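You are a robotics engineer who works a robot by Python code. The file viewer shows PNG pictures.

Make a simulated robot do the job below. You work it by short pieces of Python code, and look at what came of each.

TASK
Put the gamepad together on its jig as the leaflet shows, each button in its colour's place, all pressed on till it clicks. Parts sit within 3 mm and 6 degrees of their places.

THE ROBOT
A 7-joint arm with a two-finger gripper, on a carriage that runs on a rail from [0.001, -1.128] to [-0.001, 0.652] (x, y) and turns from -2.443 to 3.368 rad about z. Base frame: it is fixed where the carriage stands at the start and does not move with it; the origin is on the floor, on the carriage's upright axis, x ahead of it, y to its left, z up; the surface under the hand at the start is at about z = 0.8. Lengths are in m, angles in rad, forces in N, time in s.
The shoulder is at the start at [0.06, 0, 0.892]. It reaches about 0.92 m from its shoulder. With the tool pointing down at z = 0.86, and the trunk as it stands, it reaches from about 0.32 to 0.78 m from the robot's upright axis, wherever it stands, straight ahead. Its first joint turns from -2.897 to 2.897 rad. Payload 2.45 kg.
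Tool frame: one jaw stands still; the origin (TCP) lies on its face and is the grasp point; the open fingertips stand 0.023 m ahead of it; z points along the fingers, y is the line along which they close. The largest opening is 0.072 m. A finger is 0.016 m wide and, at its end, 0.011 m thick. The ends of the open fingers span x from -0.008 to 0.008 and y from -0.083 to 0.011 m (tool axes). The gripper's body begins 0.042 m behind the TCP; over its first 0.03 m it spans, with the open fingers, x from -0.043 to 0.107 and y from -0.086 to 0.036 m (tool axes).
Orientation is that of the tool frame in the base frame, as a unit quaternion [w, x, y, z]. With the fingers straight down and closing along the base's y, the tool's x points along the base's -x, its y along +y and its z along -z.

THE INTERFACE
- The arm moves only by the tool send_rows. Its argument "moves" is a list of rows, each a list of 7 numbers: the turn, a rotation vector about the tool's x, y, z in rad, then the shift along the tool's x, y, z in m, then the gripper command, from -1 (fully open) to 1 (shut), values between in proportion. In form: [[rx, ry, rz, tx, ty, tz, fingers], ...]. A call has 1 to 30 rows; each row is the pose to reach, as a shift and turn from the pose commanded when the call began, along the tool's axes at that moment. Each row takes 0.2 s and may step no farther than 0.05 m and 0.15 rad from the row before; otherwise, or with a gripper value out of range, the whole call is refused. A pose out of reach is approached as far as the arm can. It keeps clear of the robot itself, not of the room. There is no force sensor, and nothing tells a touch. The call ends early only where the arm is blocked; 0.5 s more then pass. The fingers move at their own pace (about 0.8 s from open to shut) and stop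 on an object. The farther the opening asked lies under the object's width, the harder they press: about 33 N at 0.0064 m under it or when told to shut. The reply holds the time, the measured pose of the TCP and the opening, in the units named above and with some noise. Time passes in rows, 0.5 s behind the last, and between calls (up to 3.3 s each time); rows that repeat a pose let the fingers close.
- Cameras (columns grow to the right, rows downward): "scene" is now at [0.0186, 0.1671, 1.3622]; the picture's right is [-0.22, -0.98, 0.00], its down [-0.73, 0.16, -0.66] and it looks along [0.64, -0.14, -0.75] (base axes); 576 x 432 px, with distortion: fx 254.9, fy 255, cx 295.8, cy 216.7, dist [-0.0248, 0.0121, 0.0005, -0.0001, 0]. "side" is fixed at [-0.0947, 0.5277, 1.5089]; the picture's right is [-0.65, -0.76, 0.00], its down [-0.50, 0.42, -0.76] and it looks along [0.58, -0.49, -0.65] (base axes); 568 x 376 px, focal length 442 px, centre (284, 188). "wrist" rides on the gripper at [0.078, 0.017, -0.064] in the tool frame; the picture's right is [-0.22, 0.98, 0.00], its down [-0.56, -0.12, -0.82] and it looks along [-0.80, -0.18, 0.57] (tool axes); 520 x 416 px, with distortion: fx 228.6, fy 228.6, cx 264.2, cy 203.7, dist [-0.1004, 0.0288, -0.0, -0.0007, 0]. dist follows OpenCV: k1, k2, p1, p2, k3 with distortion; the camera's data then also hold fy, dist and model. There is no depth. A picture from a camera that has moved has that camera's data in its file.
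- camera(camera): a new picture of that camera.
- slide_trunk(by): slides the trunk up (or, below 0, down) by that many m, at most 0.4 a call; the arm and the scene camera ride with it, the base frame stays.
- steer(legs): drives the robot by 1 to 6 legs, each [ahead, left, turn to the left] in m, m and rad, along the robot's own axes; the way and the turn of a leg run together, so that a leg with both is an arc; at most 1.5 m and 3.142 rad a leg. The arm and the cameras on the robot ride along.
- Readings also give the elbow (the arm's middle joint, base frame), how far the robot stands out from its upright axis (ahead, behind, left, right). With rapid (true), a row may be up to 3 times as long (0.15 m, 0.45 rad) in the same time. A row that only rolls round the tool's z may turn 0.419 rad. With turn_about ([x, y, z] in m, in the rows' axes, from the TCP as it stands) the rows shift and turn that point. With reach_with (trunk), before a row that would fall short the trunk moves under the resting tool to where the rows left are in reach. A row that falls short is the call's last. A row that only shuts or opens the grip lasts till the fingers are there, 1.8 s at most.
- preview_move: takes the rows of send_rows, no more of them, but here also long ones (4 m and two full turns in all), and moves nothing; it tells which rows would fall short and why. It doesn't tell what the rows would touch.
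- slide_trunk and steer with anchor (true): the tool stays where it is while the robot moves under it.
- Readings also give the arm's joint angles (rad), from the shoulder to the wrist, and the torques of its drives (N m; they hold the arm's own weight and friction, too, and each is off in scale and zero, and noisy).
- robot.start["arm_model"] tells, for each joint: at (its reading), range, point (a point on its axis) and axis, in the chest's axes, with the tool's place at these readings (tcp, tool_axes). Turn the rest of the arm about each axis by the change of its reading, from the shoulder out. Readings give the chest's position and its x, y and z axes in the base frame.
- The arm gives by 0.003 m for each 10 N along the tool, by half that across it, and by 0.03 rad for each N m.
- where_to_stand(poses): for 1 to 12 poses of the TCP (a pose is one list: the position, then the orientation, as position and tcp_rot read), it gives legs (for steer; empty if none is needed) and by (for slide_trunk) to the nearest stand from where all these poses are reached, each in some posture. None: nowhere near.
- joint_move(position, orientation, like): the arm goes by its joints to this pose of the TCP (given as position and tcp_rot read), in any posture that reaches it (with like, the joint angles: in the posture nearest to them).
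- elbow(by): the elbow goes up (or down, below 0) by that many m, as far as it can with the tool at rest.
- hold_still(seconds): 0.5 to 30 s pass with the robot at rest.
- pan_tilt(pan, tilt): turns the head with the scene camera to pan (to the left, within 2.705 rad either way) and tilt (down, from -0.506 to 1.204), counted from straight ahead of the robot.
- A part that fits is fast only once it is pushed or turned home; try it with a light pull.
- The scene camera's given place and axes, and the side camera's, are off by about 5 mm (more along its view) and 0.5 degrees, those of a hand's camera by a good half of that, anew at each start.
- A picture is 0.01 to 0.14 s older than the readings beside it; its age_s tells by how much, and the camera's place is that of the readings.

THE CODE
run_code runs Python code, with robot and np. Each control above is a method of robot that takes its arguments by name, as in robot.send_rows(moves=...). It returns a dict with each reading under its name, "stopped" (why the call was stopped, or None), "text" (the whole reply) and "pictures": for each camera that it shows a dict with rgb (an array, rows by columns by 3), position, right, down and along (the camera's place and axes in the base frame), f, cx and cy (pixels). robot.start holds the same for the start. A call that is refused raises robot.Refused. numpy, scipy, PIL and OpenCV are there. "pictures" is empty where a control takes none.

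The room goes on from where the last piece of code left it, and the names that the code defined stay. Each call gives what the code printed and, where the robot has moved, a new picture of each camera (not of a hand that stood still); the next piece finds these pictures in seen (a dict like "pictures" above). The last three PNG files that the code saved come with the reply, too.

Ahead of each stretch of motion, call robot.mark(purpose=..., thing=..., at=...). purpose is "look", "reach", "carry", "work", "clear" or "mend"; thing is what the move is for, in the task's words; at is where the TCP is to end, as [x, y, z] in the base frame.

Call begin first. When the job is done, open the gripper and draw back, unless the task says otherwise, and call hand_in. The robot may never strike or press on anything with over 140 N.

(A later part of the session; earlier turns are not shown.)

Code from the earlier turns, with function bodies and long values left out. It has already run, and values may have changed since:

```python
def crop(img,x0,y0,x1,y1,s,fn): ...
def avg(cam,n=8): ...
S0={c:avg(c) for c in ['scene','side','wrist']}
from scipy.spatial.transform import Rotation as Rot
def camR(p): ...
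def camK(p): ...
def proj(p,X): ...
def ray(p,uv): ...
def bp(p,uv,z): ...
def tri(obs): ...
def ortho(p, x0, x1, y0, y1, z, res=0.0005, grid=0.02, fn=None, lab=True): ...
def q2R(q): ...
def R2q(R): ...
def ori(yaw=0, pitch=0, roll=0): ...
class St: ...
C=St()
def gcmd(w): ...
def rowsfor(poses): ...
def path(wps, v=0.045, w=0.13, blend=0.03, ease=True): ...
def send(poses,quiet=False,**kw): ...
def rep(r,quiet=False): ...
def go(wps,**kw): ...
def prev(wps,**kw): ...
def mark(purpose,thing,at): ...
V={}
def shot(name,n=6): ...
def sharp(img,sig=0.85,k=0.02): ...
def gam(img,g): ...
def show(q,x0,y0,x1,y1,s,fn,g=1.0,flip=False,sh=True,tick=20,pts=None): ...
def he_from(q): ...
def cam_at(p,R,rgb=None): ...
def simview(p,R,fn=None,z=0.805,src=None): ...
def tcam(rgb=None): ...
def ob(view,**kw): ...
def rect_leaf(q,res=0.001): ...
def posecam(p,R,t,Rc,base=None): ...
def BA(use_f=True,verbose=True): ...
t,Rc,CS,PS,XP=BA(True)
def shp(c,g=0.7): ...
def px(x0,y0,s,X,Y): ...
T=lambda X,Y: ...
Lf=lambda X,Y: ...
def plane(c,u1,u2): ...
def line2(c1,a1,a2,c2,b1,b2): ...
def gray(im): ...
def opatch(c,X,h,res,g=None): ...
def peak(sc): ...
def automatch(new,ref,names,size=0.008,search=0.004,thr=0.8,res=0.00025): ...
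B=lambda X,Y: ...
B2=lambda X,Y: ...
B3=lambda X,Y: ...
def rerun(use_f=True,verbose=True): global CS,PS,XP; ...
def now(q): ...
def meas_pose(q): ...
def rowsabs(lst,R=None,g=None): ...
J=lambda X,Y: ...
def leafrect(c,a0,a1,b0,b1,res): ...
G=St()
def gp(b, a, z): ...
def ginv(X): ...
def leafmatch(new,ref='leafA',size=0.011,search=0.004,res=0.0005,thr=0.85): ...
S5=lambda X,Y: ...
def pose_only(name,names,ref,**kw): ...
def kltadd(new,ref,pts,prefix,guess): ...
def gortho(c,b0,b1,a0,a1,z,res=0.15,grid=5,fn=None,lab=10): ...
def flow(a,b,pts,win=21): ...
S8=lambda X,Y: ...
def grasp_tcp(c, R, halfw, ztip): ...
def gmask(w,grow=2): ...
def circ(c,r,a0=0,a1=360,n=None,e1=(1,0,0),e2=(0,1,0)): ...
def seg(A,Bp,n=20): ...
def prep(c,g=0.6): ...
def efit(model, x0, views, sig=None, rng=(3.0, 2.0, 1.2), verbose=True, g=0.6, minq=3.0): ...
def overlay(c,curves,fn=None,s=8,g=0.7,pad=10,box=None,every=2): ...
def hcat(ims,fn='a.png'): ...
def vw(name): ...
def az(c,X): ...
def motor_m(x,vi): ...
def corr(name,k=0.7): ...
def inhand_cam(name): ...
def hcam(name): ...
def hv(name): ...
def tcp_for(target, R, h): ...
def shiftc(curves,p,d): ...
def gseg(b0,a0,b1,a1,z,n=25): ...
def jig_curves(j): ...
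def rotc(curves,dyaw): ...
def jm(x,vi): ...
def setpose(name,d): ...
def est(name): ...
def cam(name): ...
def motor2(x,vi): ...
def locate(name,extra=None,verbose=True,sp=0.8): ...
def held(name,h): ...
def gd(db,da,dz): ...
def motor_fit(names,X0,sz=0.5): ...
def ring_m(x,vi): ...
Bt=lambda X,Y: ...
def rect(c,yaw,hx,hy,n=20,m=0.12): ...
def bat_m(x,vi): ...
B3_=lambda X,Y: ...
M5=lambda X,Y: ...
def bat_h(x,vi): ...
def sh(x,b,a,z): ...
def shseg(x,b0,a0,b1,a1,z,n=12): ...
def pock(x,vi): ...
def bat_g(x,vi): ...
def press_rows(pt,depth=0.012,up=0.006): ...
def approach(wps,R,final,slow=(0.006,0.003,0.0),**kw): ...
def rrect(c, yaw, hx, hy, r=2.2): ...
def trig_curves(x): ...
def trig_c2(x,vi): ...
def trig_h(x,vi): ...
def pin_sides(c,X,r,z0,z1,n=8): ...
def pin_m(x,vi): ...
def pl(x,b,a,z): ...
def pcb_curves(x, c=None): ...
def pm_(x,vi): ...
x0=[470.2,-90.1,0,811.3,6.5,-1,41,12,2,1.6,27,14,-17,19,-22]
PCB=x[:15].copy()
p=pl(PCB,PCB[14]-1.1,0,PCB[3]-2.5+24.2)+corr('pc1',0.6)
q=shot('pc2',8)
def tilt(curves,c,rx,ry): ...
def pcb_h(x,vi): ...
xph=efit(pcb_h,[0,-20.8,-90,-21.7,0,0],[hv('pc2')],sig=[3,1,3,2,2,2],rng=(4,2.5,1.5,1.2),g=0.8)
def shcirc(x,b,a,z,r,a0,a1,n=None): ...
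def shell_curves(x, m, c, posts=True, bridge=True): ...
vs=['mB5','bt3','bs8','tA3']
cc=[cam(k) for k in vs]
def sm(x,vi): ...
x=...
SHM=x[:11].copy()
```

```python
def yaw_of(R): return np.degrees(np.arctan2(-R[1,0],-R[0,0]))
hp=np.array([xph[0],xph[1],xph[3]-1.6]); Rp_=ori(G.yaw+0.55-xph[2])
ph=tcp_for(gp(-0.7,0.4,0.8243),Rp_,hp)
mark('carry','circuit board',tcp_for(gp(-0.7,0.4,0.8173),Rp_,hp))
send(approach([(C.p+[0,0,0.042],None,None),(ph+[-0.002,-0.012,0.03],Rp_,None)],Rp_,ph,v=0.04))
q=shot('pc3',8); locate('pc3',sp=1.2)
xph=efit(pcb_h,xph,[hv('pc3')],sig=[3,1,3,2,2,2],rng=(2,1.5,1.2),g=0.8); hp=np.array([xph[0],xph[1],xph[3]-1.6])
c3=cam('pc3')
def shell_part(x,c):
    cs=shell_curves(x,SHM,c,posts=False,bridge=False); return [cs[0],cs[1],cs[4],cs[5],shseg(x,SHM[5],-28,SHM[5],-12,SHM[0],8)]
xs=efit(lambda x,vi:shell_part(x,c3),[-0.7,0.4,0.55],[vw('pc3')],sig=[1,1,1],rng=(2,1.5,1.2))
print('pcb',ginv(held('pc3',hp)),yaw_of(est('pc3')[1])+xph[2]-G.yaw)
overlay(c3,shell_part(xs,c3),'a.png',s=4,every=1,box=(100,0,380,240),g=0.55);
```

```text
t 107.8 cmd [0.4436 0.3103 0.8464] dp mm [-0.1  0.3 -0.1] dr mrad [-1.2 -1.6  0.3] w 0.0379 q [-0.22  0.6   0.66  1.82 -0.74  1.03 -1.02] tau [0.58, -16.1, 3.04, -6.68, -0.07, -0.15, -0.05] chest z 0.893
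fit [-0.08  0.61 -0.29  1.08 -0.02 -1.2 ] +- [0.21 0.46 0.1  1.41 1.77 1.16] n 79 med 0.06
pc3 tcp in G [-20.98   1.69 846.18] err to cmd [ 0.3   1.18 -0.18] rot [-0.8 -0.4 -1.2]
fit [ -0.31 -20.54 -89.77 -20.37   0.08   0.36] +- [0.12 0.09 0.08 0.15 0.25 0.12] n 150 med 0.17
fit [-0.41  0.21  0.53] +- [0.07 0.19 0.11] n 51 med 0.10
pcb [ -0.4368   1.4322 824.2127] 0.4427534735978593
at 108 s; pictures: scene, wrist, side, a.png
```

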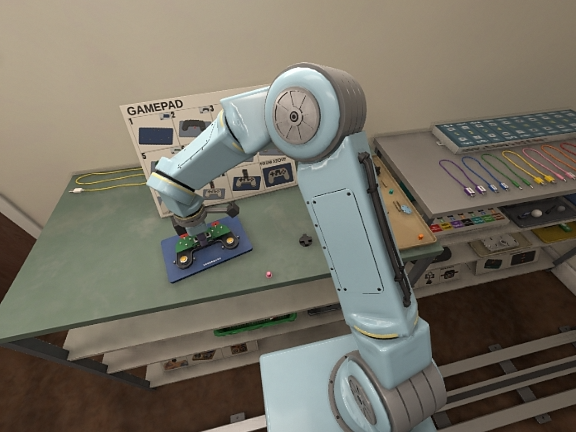

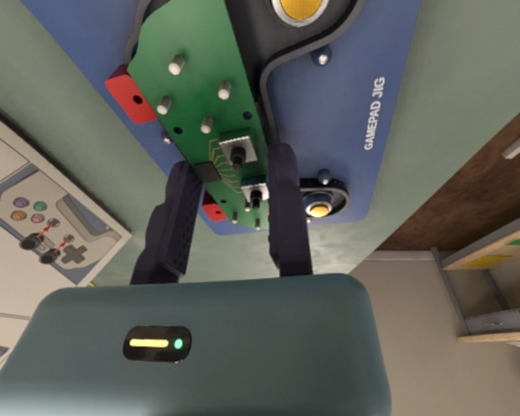

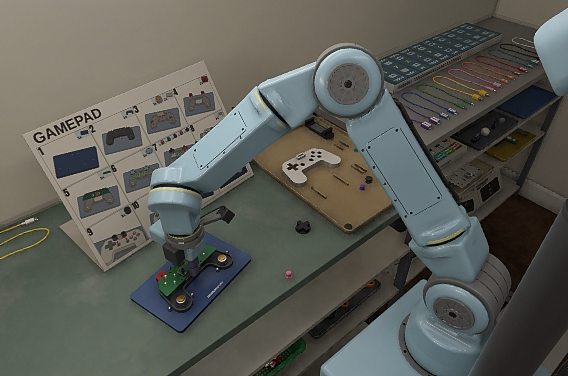

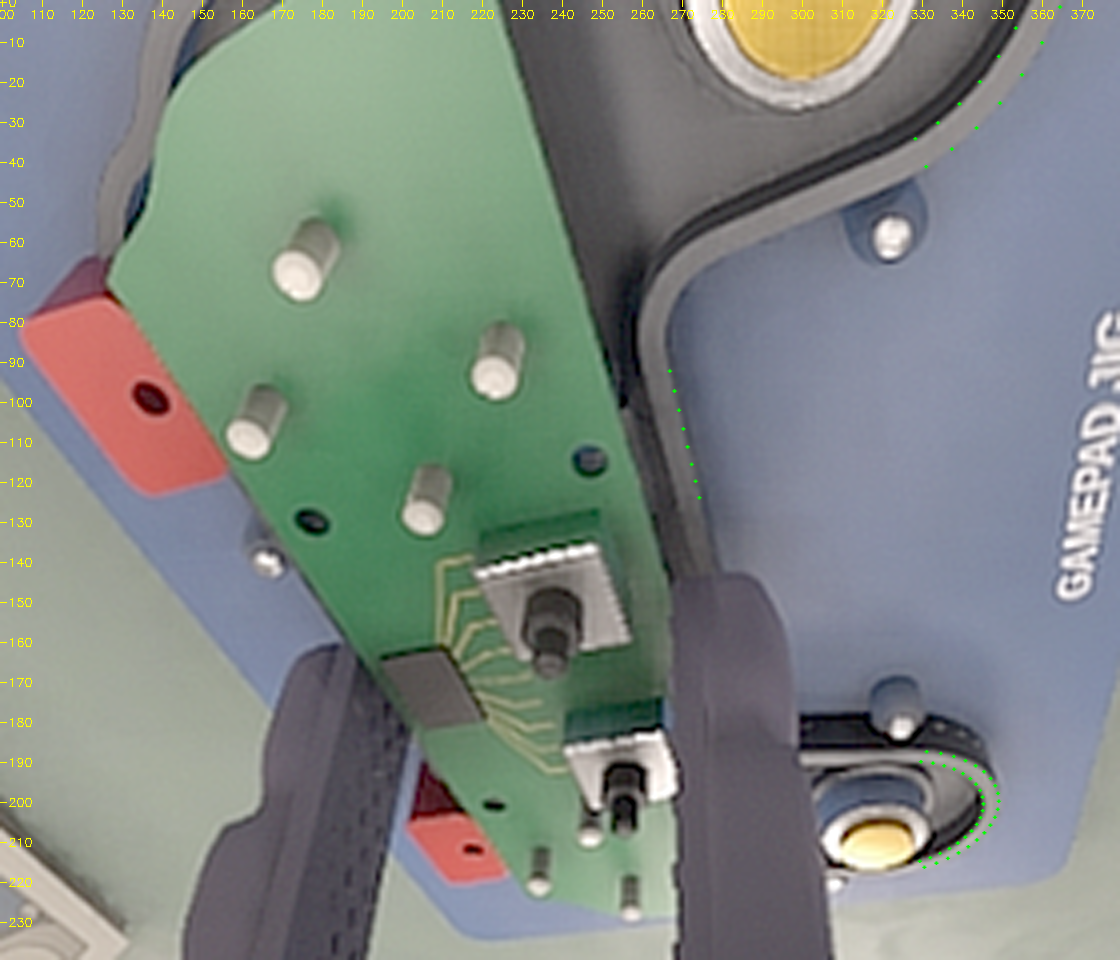

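```python
Rp_=ori(yaw_of(Rp_)+0.08)
p=C.p+gd(0,-1.2,-2.2)
send(rowsabs([p+[0,0,0.001],p],R=Rp_))
def pcb_err(name):
    q=shot(name,4); locate(name,sp=1.2,verbose=False); c=cam(name)
    xs=efit(lambda x,vi:shell_part(x,c),[-0.4,0.2,0.5],[vw(name)],sig=[1,1,1],rng=(2,1.5,1.2),verbose=False)
    h=ginv(held(name,hp)); print('shell',xs,'err',h[:2]-xs[:2],'z',h[2],'yaw',yaw_of(est(name)[1])+xph[2]-G.yaw-xs[2],'cmd err',ginv(est(name)[0])-ginv(C.p)); return h[:2]-xs[:2],h[2]
e,z=pcb_err('pc4')
```

```text
t 108.5 cmd [0.4439 0.3092 0.8442] dp mm [ 0.   0.2 -1.3] dr mrad [-1.2 -1.6 -1.1] w 0.0379 q [-0.22  0.61  0.66  1.83 -0.74  1.02 -1.02] tau [1.06, -15.7, 3.35, -6.6, -0.07, -0.05, -0.1] chest z 0.893
shell [-0.3651  0.1866  0.5256] err [ 0.0316 -0.5227] z 821.7066313737774 yaw -0.04968006462143337 cmd err [ 0.3977  0.573  -0.4904]
at 109 s; pictures: scene, wrist, side
```

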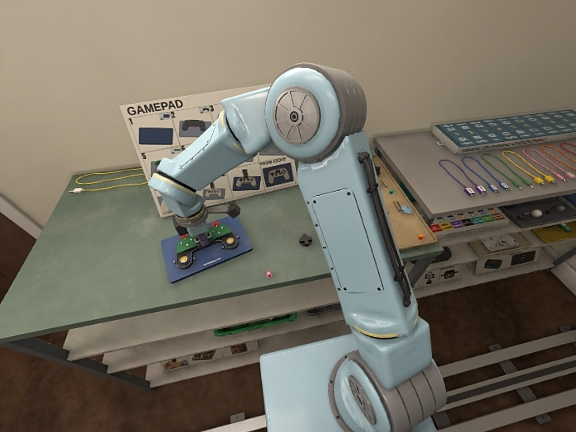

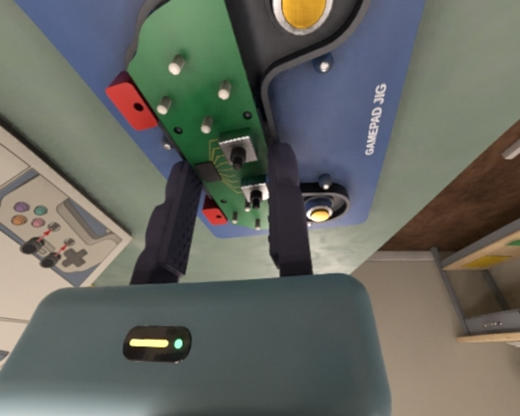

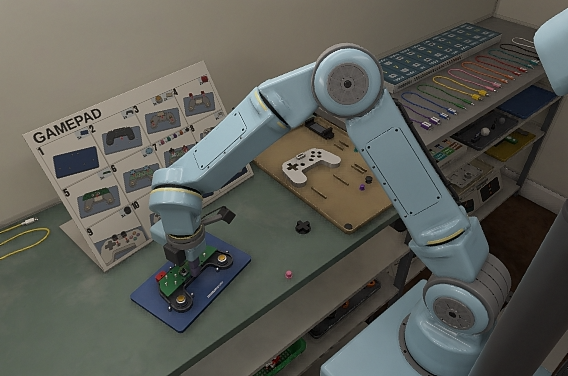

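```python
p=C.p+gd(0,0.45,0)
send(rowsabs([p+gd(0,0,-0.5),p+gd(0,0,-2),p+gd(0,0,-4.2)]))
e,z=pcb_err('pc5'); print(flow('pc4','pc5',[(176,66),(205,127),(248,209)],11))
show(V['pc5'],130,40,330,230,5,'a.png',0.6,tick=10);
```

```text
t 109.5 cmd [0.4438 0.3096 0.84  ] dp mm [-0.3 -0.1  0.7] dr mrad [ 1.6 -1.2 -1.1] w 0.0379 q [-0.22  0.61  0.65  1.83 -0.74  1.   -1.01] tau [0.09, -15.72, 2.58, -6.04, -0.14, -0.04, 0.0] chest z 0.893
shell [-0.8227 -0.2019  0.3582] err [0.0948 0.1893] z 818.4124978119131 yaw 0.10374373607712245 cmd err [-0.0163  0.4143  0.3974]
[[ 0.1  -0.14]
 [-0.05 -0.09]
 [-0.06  0.06]]
at 109 s; pictures: scene, wrist, side, a.png
```

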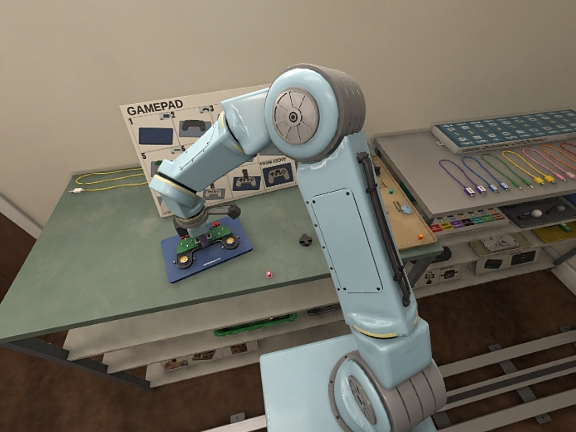

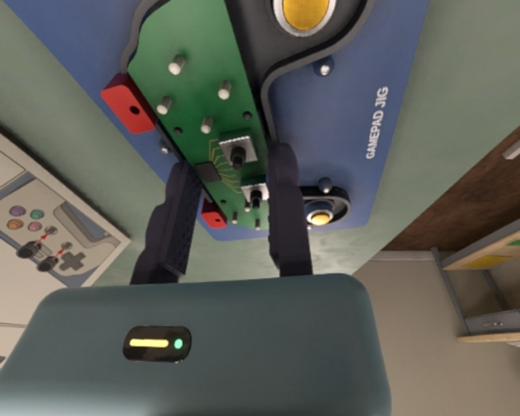

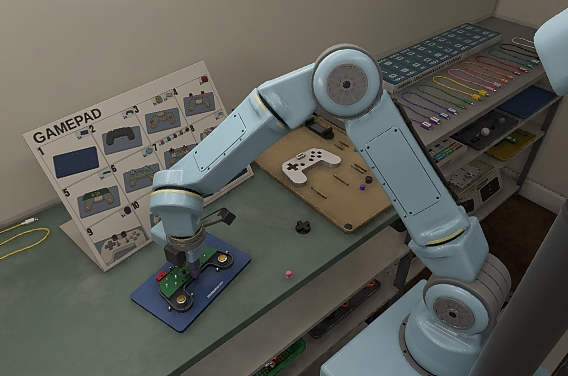

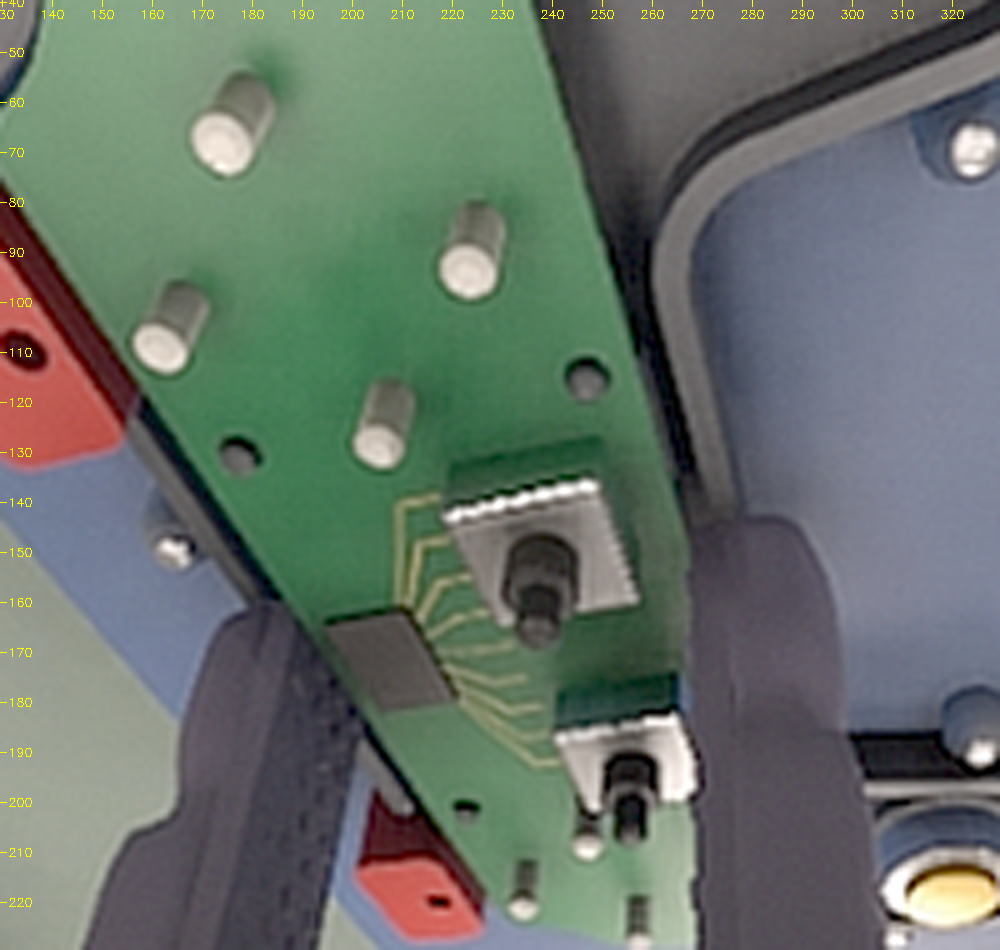

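```python
mark('work','circuit board',C.p)
g1=gcmd(0.043); p=C.p.copy()
send(rowsabs([[*p,g1],[*(p+gd(-0.8,0,2.0)),g1]]))
q=shot('pc6',6); locate('pc6',sp=1.2); c6=cam('pc6')
def pcb_g(x,vi):
    o=gp(x[0],x[1],0)*1e3; return tilt(pcb_curves([o[0],o[1],G.yaw+x[2],x[3],*PCB[4:]]),[o[0],o[1],x[3]],x[4],x[5])
xg=efit(pcb_g,[-0.7,0,0.4,819.2,0,0],[vw('pc6')],sig=[1,1,1,2,1,1],rng=(3,2,1.5,1.2),g=0.8)
xs=efit(lambda x,vi:shell_part(x,c6),[-0.4,0.2,0.5],[vw('pc6')],sig=[1,1,1],rng=(2,1.5,1.2))
c5=cam('pc5'); P5=lambda X,Y:px(130,40,5,X,Y)
for z in (0.826,0.827): print(np.round(ginv(bp(c5,np.array([P5(443,513),P5(595,478),P5(640,603),P5(555,733),P5(680,712)]),z)),1))
```

```text
t 110.4 cmd [0.443  0.3094 0.842 ] dp mm [-1.   0.3 -0.6] dr mrad [ 1.6 -1.2 -1.1] w 0.0432 q [-0.22  0.61  0.65  1.83 -0.74  1.   -1.01] tau [0.82, -16.23, 3.47, -7.14, -0.05, -0.05, -0.11] chest z 0.8929
fit [ 0.14  0.36 -0.25  1.27  0.07 -1.77] +- [0.2  0.45 0.09 1.34 1.75 1.13] n 81 med 0.06
pc6 tcp in G [-21.95   0.16 841.11] err to cmd [ 0.13  0.41 -0.85] rot [ 1.9 -1.  -2.4]
fit [ -0.57   0.04   0.32 820.     0.02  -0.43] +- [0.09 0.12 0.08 0.16 0.14 0.23] n 151 med 0.16
fit [-0.84 -0.14  0.33] +- [0.07 0.18 0.1 ] n 54 med 0.10
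[[ -3.7 -21.1 826. ]
 [-17.  -21.8 826. ]
 [-17.3  -7.4 826. ]
 [ -4.3   8.7 826. ]
 [-17.6   8.2 826. ]]
[[ -4.2 -21.9 827. ]
 [-17.3 -22.5 827. ]
 [-17.5  -8.4 827. ]
 [ -4.7   7.5 827. ]
 [-17.8   7.  827. ]]
at 110 s; pictures: scene, wrist, side
```

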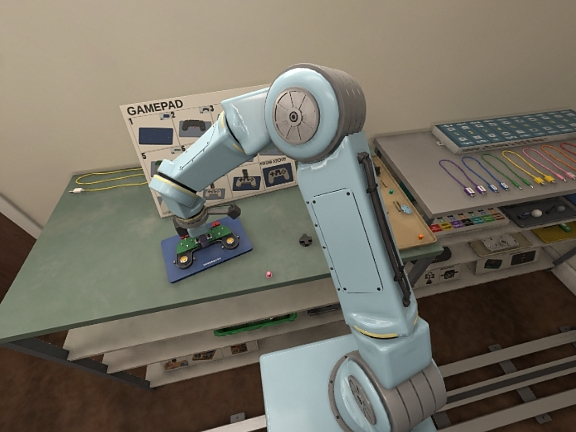

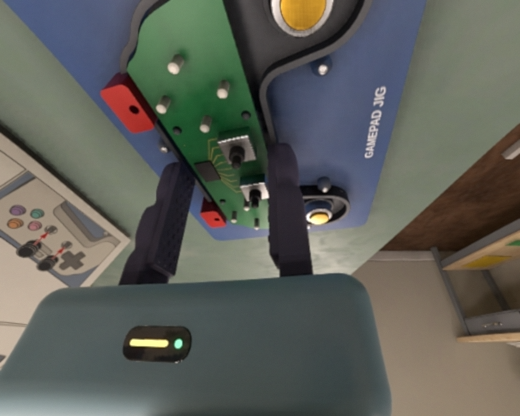

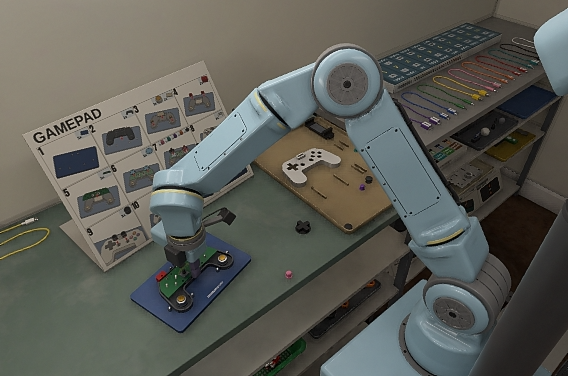

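```python
p=C.p+gd(0.7,0,1.2)
send(rowsabs([p,[*p,1.0]]))
q=shot('pc7',4); locate('pc7',sp=1.2)
xph=efit(pcb_h,[*xph[:3],-21.9,0,0],[hv('pc7')],sig=[3,1,3,2,2,2],rng=(3,2,1.5,1.2),g=0.8); hp=np.array([xph[0],xph[1],xph[3]]); print('top',ginv(held('pc7',hp)))
send(rowsabs([p+gd(0,0,-3),p+gd(0,0,-6.5)]))
q=shot('pc8',4); locate('pc8',sp=2)
xph=efit(pcb_h,xph,[hv('pc8')],sig=[3,1,3,2,2,2],rng=(3,2,1.5,1.2),g=0.8); hp=np.array([xph[0],xph[1],xph[3]]); print('top',ginv(held('pc8',hp)))
send(rowsabs([p+gd(0,0,-10),p+gd(0,0,-13)]))
q=shot('pc9',4); locate('pc9',sp=2)
xph=efit(pcb_h,xph,[hv('pc9')],sig=[3,1,3,2,2,2],rng=(3,2,1.5,1.2),g=0.8); hp=np.array([xph[0],xph[1],xph[3]]); print('top',ginv(held('pc9',hp)))
```

```text
t 111.1 cmd [0.4437 0.3096 0.8432] dp mm [-0.5  0.5 -0.3] dr mrad [ 1.6 -1.2 -3.9] w 0.0379 q [-0.22  0.61  0.65  1.83 -0.74  1.01 -1.02] tau [-0.26, -16.5, 3.23, -6.37, -0.03, -0.05, -0.02] chest z 0.893
fit [ 0.43  0.   -0.18  1.04 -0.22 -1.57] +- [0.21 0.46 0.1  1.38 1.77 1.15] n 81 med 0.09
pc7 tcp in G [-21.24   0.08 842.99] err to cmd [ 0.15  0.33 -0.17] rot [ 1.5 -1.  -3.2]
fit [ -0.27 -20.7  -89.89 -22.97  -0.4    0.28] +- [0.12 0.1  0.08 0.16 0.27 0.13] n 148 med 0.18
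top [ -0.5058  -0.1008 820.0515]
t 111.9 cmd [0.4437 0.3096 0.8367] dp mm [-0.8  0.4  5.9] dr mrad [ 3.6 -5.2 -3.9] w 0.0379 q [-0.22  0.61  0.65  1.83 -0.74  1.   -1.01] tau [-0.17, -11.24, 1.28, -3.34, -0.05, -0.44, 0.0] chest z 0.8932
fit [ 1.18  0.67  0.25  0.61 -0.54 -0.46] +- [0.21 0.5  0.1  1.39 1.8  1.14] n 80 med 0.06
pc8 tcp in G [-21.47  -0.02 842.72] err to cmd [-0.09  0.23  6.06] rot [ 3.4 -6.9 -3.4]
fit [ -0.24 -20.68 -89.94 -22.86   0.04   0.28] +- [0.12 0.1  0.09 0.16 0.26 0.13] n 147 med 0.18
top [ -0.6207  -0.1634 820.0148]
t 112.6 cmd [0.4437 0.3096 0.8302] dp mm [-0.7  0.1 10.7] dr mrad [  6.7 -17.6  -1.1] w 0.0379 q [-0.22  0.61  0.65  1.84 -0.75  0.98 -1.  ] tau [0.18, -6.51, -0.2, -1.21, 0.1, -0.18, -0.09] chest z 0.8922
fit [ 0.17  0.6  -0.11  0.85 -0.35 -1.39] +- [0.21 0.49 0.09 1.36 1.79 1.12] n 82 med 0.08
pc9 tcp in G [-21.72  -0.03 840.3 ] err to cmd [-0.33  0.22 10.14] rot [  7.2 -17.3  -2.5]
fit [ -0.3  -20.81 -89.95 -20.8    0.7    0.26] +- [0.12 0.09 0.08 0.16 0.25 0.12] n 145 med 0.16
top [ -0.5305  -0.2054 819.8858]
at 113 s; pictures: scene, wrist, side
```

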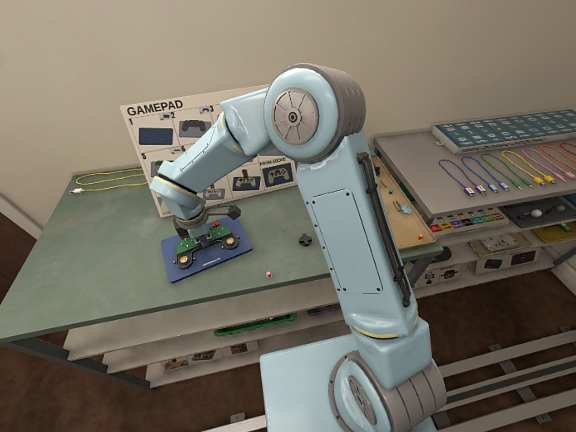

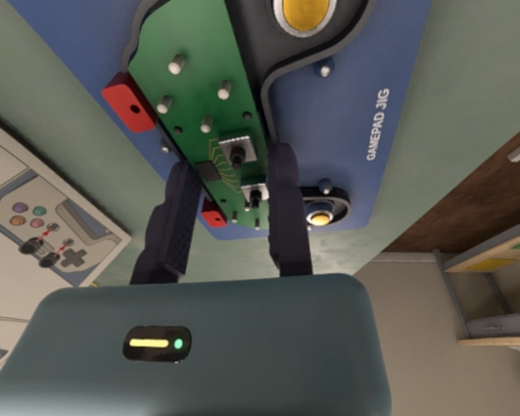

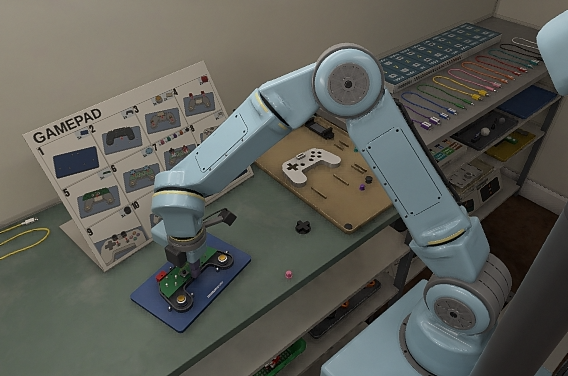

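```python
send(rowsabs([p+gd(0,0,-6),p+gd(0,0,-2),p+gd(0,0,-0.2)]))
q=shot('pc10',4); locate('pc10',sp=2)
print('pcb pin, trigger, motor, wall, jig pin, text',flow('pc9','pc10',[(176,66),(136,108),(320,216),(290,58),(323,70),(375,140)],15))
```

```text
t 113.5 cmd [0.4437 0.3096 0.843 ] dp mm [-0.9 -2.1 -1.7] dr mrad [ 1.2  1.6 -3.9] w 0.0379 q [-0.22  0.61  0.65  1.83 -0.74  1.01 -1.02] tau [0.32, -16.64, 3.4, -7.01, -0.1, -0.15, -0.04] chest z 0.8917
fit [ 0.41  0.75 -0.18  0.83 -0.3  -1.01] +- [0.21 0.48 0.1  1.4  1.78 1.16] n 80 med 0.07
pc10 tcp in G [-21.68   0.   841.86] err to cmd [-0.3   0.25 -1.1 ] rot [ 1.7  0.4 -3.3]
pcb pin, trigger, motor, wall, jig pin, text [[ 0.28 -0.09]
 [ 0.07 -0.01]
 [ 0.14 -0.05]
 [-0.24  0.15]
 [-2.06 -2.21]
 [-2.48 -3.07]]
at 114 s; pictures: scene, wrist, side
```

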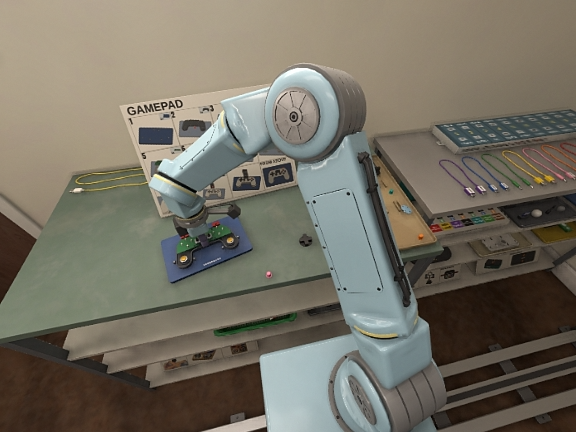

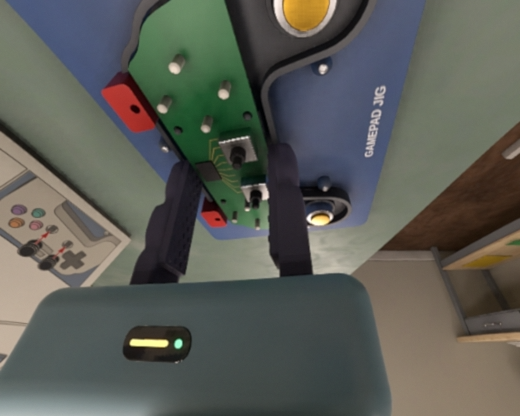

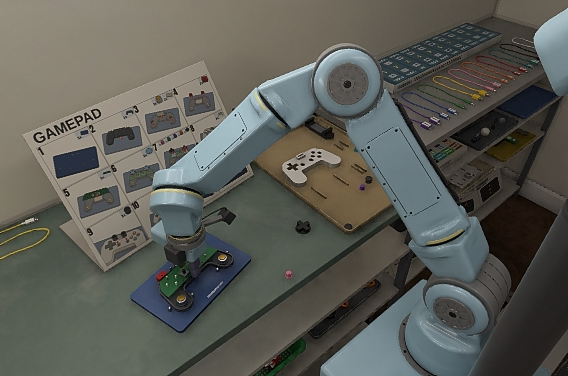

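```python
ims=[]
for k,box,bb in [('mB1',(80,40,150,130),PCB[14]),('mB2',(70,50,140,140),PCB[14]),('trayA',(460,100,520,190),PCB[13])]:
    c=cam(k); cs=[pl(PCB,np.full(40,bb),np.linspace(-60,60,40),PCB[3]-t_) for t_ in (0,1.6,2.6)]
    ims.append(overlay(c,cs,s=8,every=2,box=box,g=0.6))
hcat(ims)
show(V['pc10'],165,105,265,140,14,'b.png',0.6,tick=10);
```

```text
at 114 s; pictures: a.png, b.png
```

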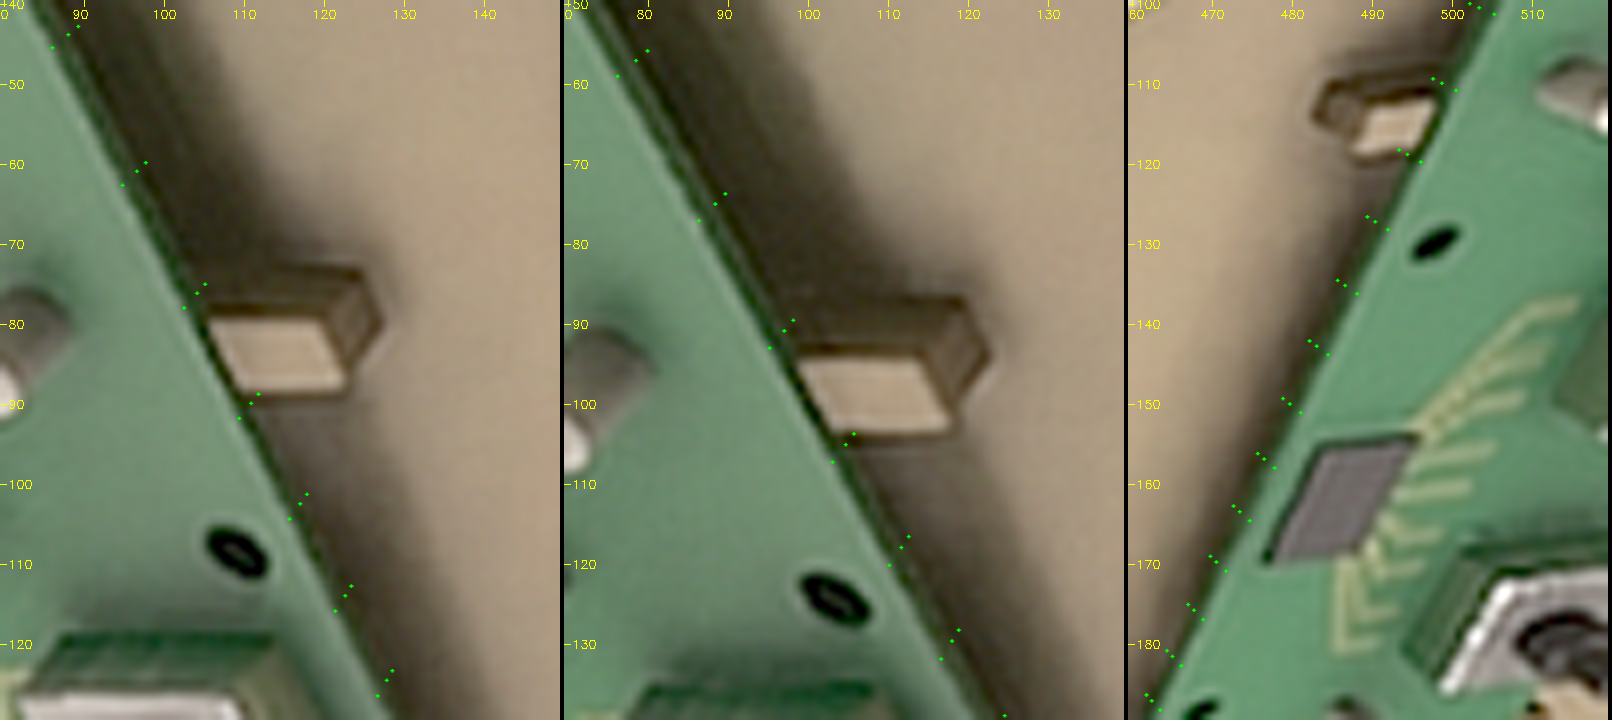

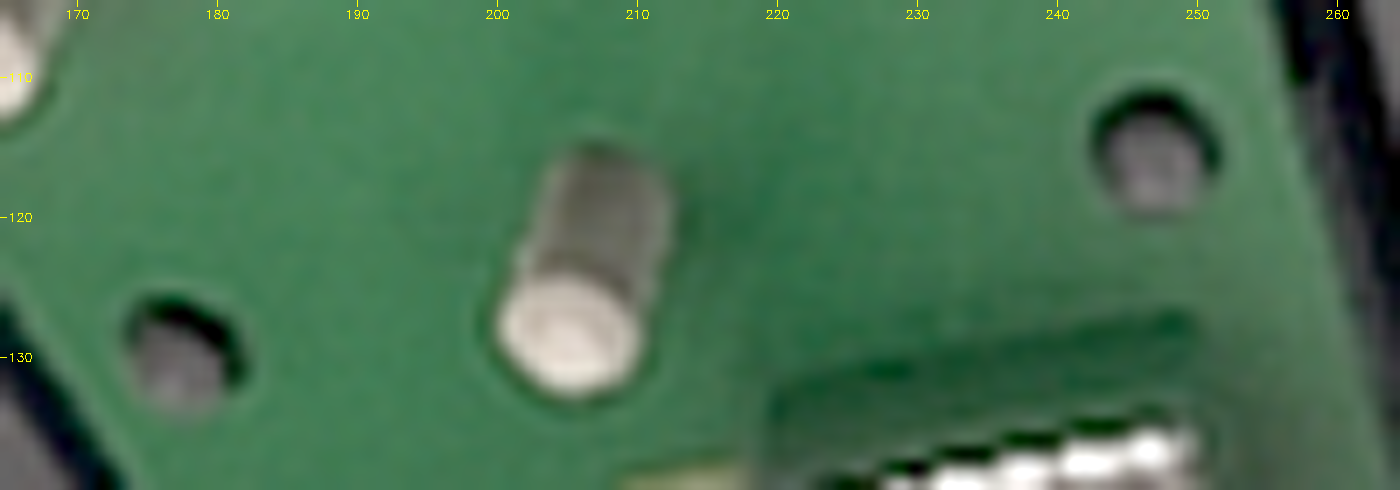

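```python
def post_fit(name,b,a):
    c=cam(name)
    def m(x,vi):
        X=gp(x[0],x[1],0.8104); an=az(c,X); P_=lambda z:np.array([X[0],X[1],z*1e-3])
        return [circ(P_(810.4),x[2]*1e-3,an-60,an+60,8),circ(P_(x[3]),x[2]*1e-3,an-70,an+70,9),circ(P_(x[3]),x[4]*1e-3,an-50,an+50,5),circ(P_(x[5]),x[4]*1e-3,an-50,an+50,5)]+pin_sides(c,X,x[2]*1e-3,0.812,0.816,5)
    x=efit(m,[b,a,2.6,817.8,1.3,821.2],[vw(name)],sig=[2,2,0.5,2,0.3,2],rng=(1.5,1.2,1.0),g=0.5); return overlay(c,m(x,0),s=12,every=1,g=0.5,pad=6)
locate('bs6',verbose=False)
hcat([post_fit('tB3',13.3,27.3),post_fit('bt3',-18,27.2),post_fit('bt8',-18,27.2),post_fit('bs6',-17.3,-27),post_fit('bs6',13.8,-27)])
```

```text
fit [ 13.27  27.8    2.97 817.69   1.16 820.76] +- [0.1  0.2  0.12 0.41 0.2  0.52] n 33 med 0.11
fit [-17.88  27.13   2.81 817.93   1.11 821.  ] +- [0.22 0.12 0.14 0.31 0.19 0.39] n 31 med 0.11
fit [-17.98  27.4    2.84 818.07   1.09 821.08] +- [0.21 0.11 0.13 0.33 0.2  0.42] n 35 med 0.16
fit [-17.24 -26.63   2.66 817.55   1.27 821.5 ] +- [0.11 0.2  0.14 0.25 0.29 0.54] n 27 med 0.11
fit [ 13.8  -26.5    2.8  817.87   1.04 821.09] +- [0.14 0.14 0.09 0.23 0.19 0.3 ] n 36 med 0.14
at 114 s; pictures: a.png
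```

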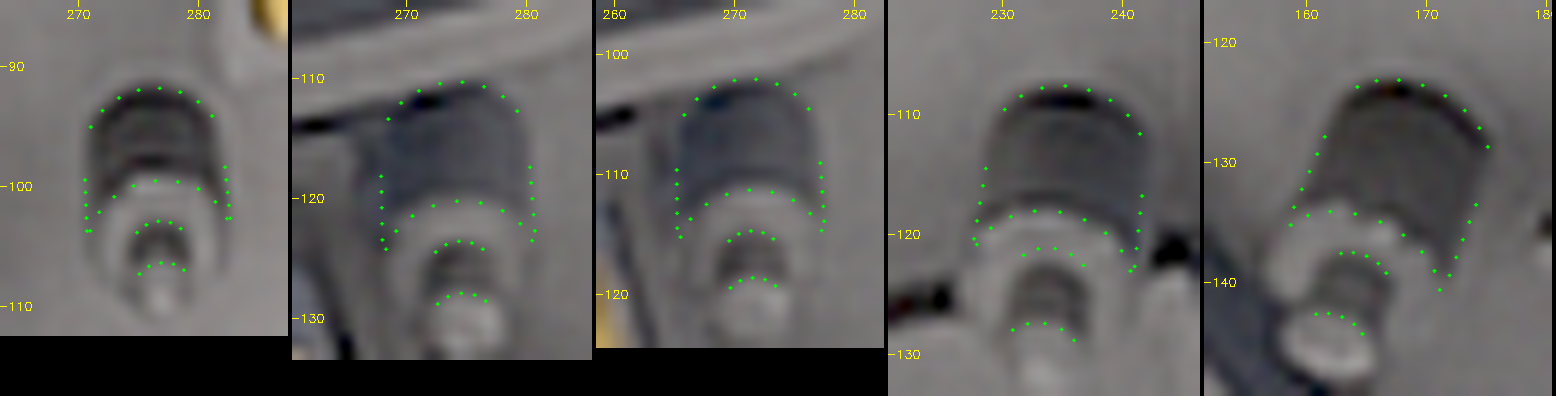

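```python
g1=gcmd(0.044)
mark('clear','circuit board',p+[0,0,0.035])
send(rowsabs([p+gd(0,0,-2.6),[*(p+gd(0,0,-2.4)),g1],[*(p+gd(-1.5,0,2)),g1],[*(p+gd(-2,0,16)),g1],[*(p+gd(-8,-8,32)),g1],[*(p+gd(-14,-22,38)),g1]]),quiet=True)
q=shot('pc11',8); locate('pc11',sp=1.2)
xg=efit(pcb_g,[-0.7,0,0.4,819.9,0,0],[vw('pc11')],sig=[1,1,1,2,1,1],rng=(3,2,1.5,1.2),g=0.8)
pc=np.mean([XP['pad%d'%i] for i in (1,2,3,4)],0); print(pc)
for yw in (90,82,60,45):
  for pit in (0,):
    R=ori(yw,pit); P_=grasp_tcp(pc,R,0.0185,0.8008)
    r=robot.where_to_stand(poses=[list(map(float,P_))+R2q(R)]); print(yw,pit,P_,r['text'].replace('\n',' '))
for pit in (5,8,10):
    R=ori(-8,pit); P_=grasp_tcp(pc,R,0.0185,0.8008)
    r=robot.where_to_stand(poses=[list(map(float,P_))+R2q(R)]); print(-8,pit,P_,r['text'].replace('\n',' '))
R=ori(90); P_=grasp_tcp(pc,R,0.0185,0.8008)
prev([([0.6,-0.1,0.9],R,None),(P_+[0,0,0.03],R,None),(P_,R,None)]);
```

```text
fit [ 0.1   0.42  0.5   0.65 -0.36 -1.41] +- [0.25 0.51 0.16 1.54 1.85 1.21] n 90 med 0.07
pc11 tcp in G [-35.28 -21.77 881.47] err to cmd [0.11 0.47 0.32] rot [ 3.  -1.3 -2.3]
fit [ -0.68  -0.71   0.12 820.58  -0.23  -0.52] +- [0.12 0.22 0.09 0.27 0.21 0.27] n 193 med 0.14
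[ 0.7961 -0.1141  0.8007]
90 0 [ 0.7776 -0.1141  0.8238] legs: None by: None
82 0 [ 0.7778 -0.1115  0.8238] legs: None by: None
60 0 [ 0.7801 -0.1048  0.8238] legs: None by: None
45 0 [ 0.7831 -0.101   0.8238] legs: None by: None
-8 5 [ 0.7967 -0.0955  0.8237] legs: None by: None
-8 8 [ 0.7955 -0.0953  0.8236] legs: None by: None
-8 10 [ 0.7948 -0.0952  0.8235] legs: None by: None
16 would fall short: row 15 (row 15: the arm is stretched; short by 0.006 m and 0.0 rad; another posture of the arm reaches the last pose; with reach_with the robot looks for a place from which the rows are in reach)
at 115 s; pictures: scene, wrist, side
```

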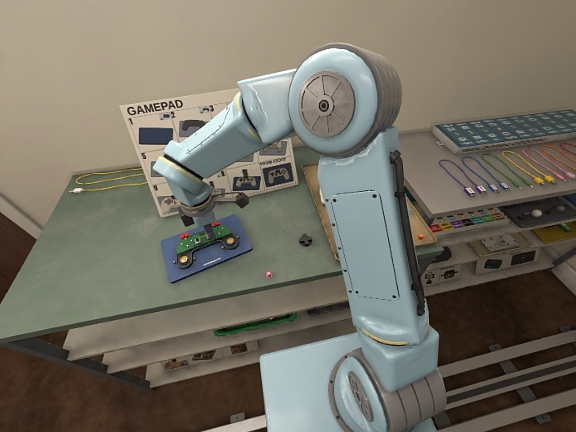

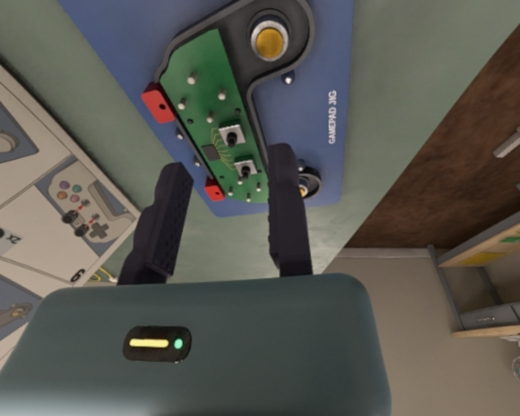

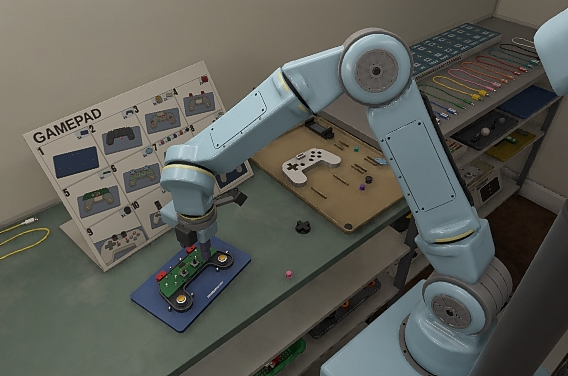

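```python
mark('reach','rubber pad',P_)
ch0=np.mean([l['chest'] for l in C.log[-8:]],0)
r=robot.slide_trunk(by=0.115); print(r['text'])
C.p=C.p+[0,0,0.115]; rep(r)
R=ori(88.5); P_=grasp_tcp(pc,R,0.0185,0.8008)
prev([([0.52,-0.05,0.97],R,None),([0.70,-0.114,0.90],R,None),(P_+[0,0,0.03],R,None),(P_,R,None)]);
```

```text
t: 117.3
position: [0.4371, 0.2836, 0.9964]
tcp_rot: [0.0, 0.797, -0.603, -0.001]
grip_width: 0.0439
joint angles: [-0.131, 0.508, 0.702, 1.857, -0.695, 1.079, -1.117]
joint torques: [1.05, -14.74, 3.1, -7.59, -0.02, -0.01, -0.15]
elbow: [0.2791, 0.0535, 1.3461]
trunk travel left (down, up): [-0.49, 0.1]
robot x, y, heading: [0.006, 0.0007, -0.002]
stands out: [0.518, 0.228, 0.862, 1.338]
chest position: [-0.0006, -0.0006, 1.0046]
chest axes: [[1.0, 0.0, 0.0001], [0.0, 1.0, 0.0], [-0.0001, 0.0, 1.0]]
head pan, tilt: [-0.218, 0.852]
t 117.3 cmd [0.4361 0.2846 0.9962] dp mm [ 1.  -1.   0.2] dr mrad [ 1.2  1.6 -2.3] w 0.0439 q [-0.13  0.51  0.7   1.86 -0.7   1.08 -1.12] tau [1.05, -14.74, 3.1, -7.59, -0.02, -0.01, -0.15] chest z 1.0046
16 every row is in reach
at 117 s; pictures: scene, wrist, side
```

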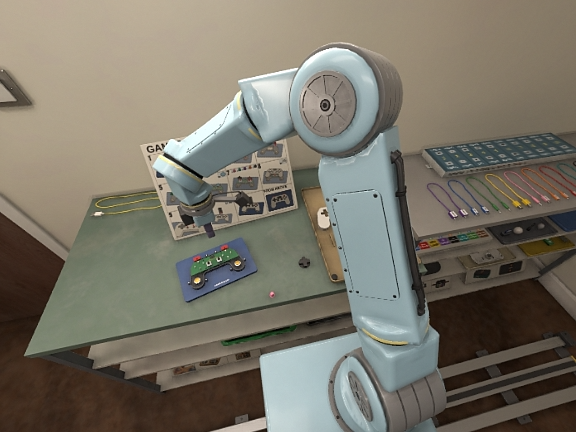

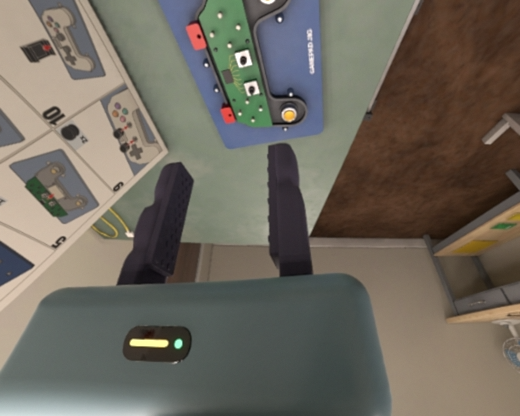

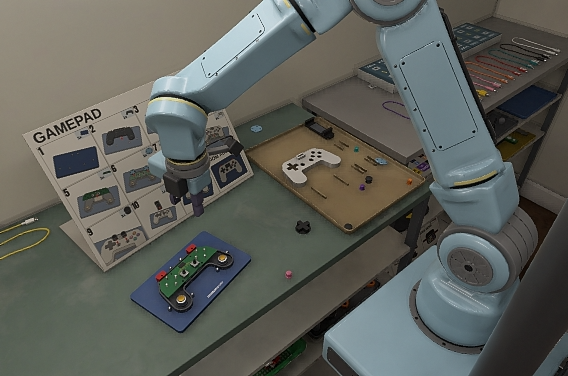

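```python
S1={c:avg(c,4) for c in ['scene','side']}
a=show(S1['scene'],0,40,150,330,3,None,0.6,sh=False); b=show(S0['side'],440,150,568,300,4,None,0.5,sh=False); c=show(V['bt1'],130,140,520,290,2,None,0.7,sh=False)
d=show(V['bs1'],0,150,200,300,3,None,0.7,sh=False)
hcat([a,b,np.vstack([c,np.pad(d,((0,0),(0,180),(0,0)))])])
print('table back edge',bp(cam('bt1'),np.array([[230,232],[350,222],[500,208.]]),0.7995))
```

```text
table back edge [[ 0.8473 -0.2723  0.7995]
 [ 0.8458 -0.1579  0.7995]
 [ 0.8437 -0.0217  0.7995]]
at 117 s; pictures: a.png
```

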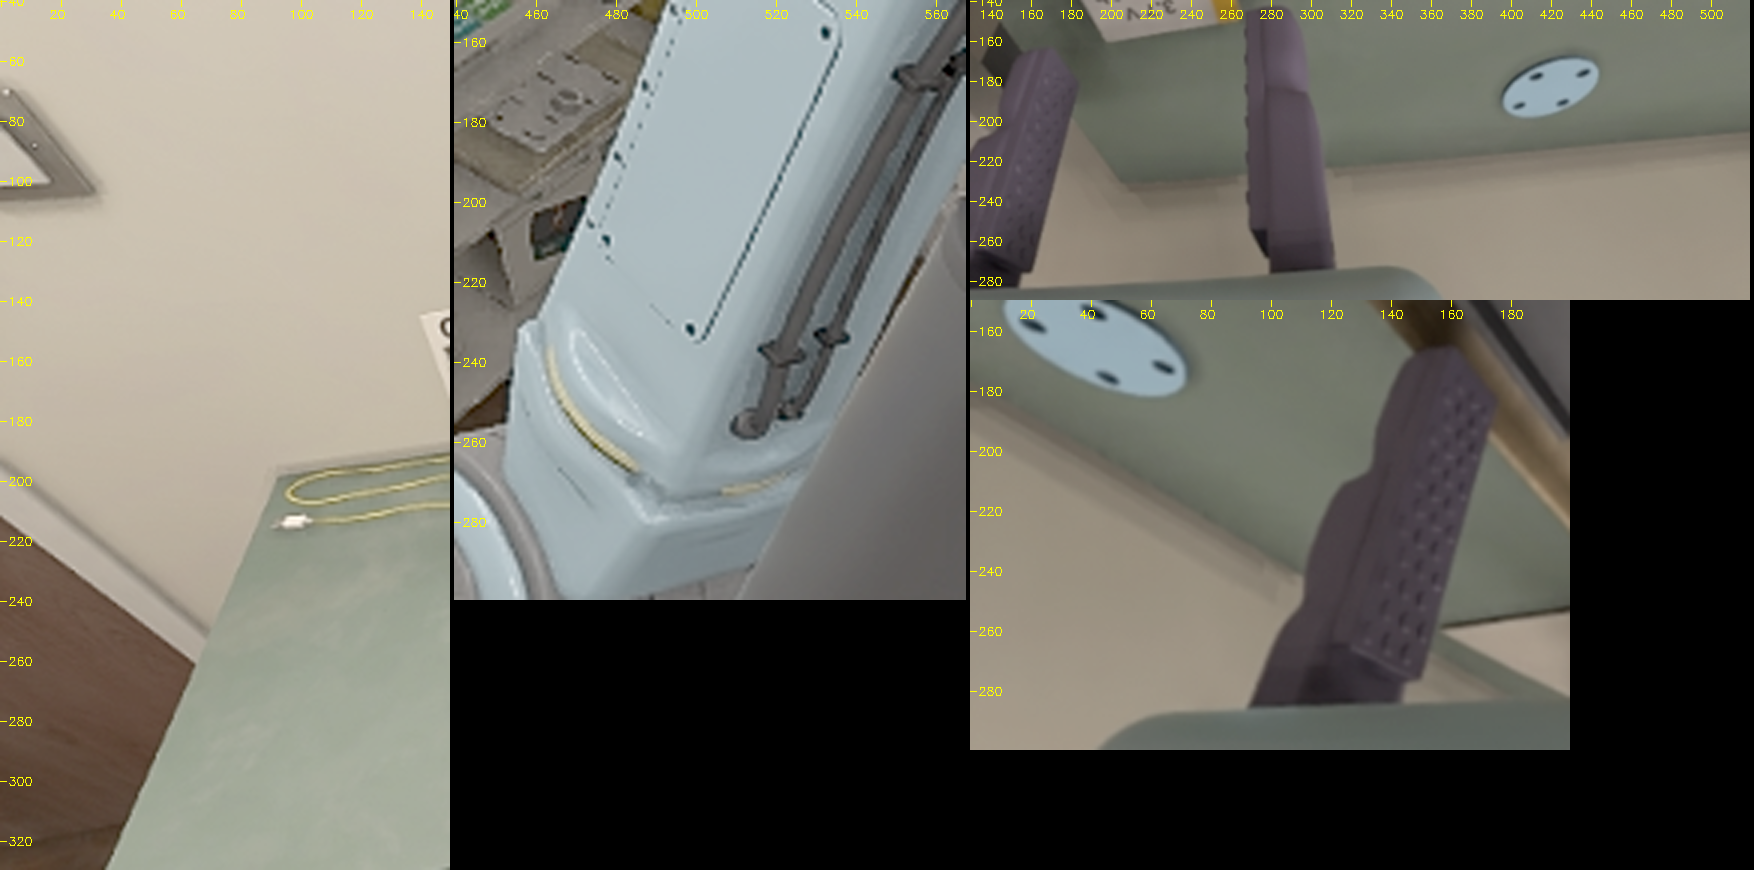

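```python
a=show(V['tA2'],380,260,520,416,4,None,0.7,sh=False); b=show(V['tA1'],380,260,520,416,4,None,0.7,sh=False); c=show(V['trayA'],100,240,400,416,2,None,0.7,sh=False)
hcat([a,b,c])
sc=dict(S1['scene']); d=CS['scene']['position']-V['scene']['position']; sc['position']=sc['position']+d
for k in('right','down','along'): sc[k]=CS['scene'][k]
print(sc['position'])
for uv in [(0,191),(70,253),(0,211),(64,261)]:
    v=ray(sc,uv)[0]; print(uv,np.degrees(np.arctan2(v[1],v[0])),[np.round(sc['position']+v*(x-sc['position'][0])/v[0],3) for x in (0.86,)])
```

```text
[0.024  0.1638 1.4678]
(0, 191) 45.5661814204178 [array([0.86 , 1.017, 0.873])]
(70, 253) 46.13268268385892 [array([0.86 , 1.034, 0.49 ])]
(0, 211) 47.71357874049985 [array([0.86 , 1.083, 0.787])]
(64, 261) 47.91708042254956 [array([0.86 , 1.09 , 0.441])]
at 117 s; pictures: a.png
```

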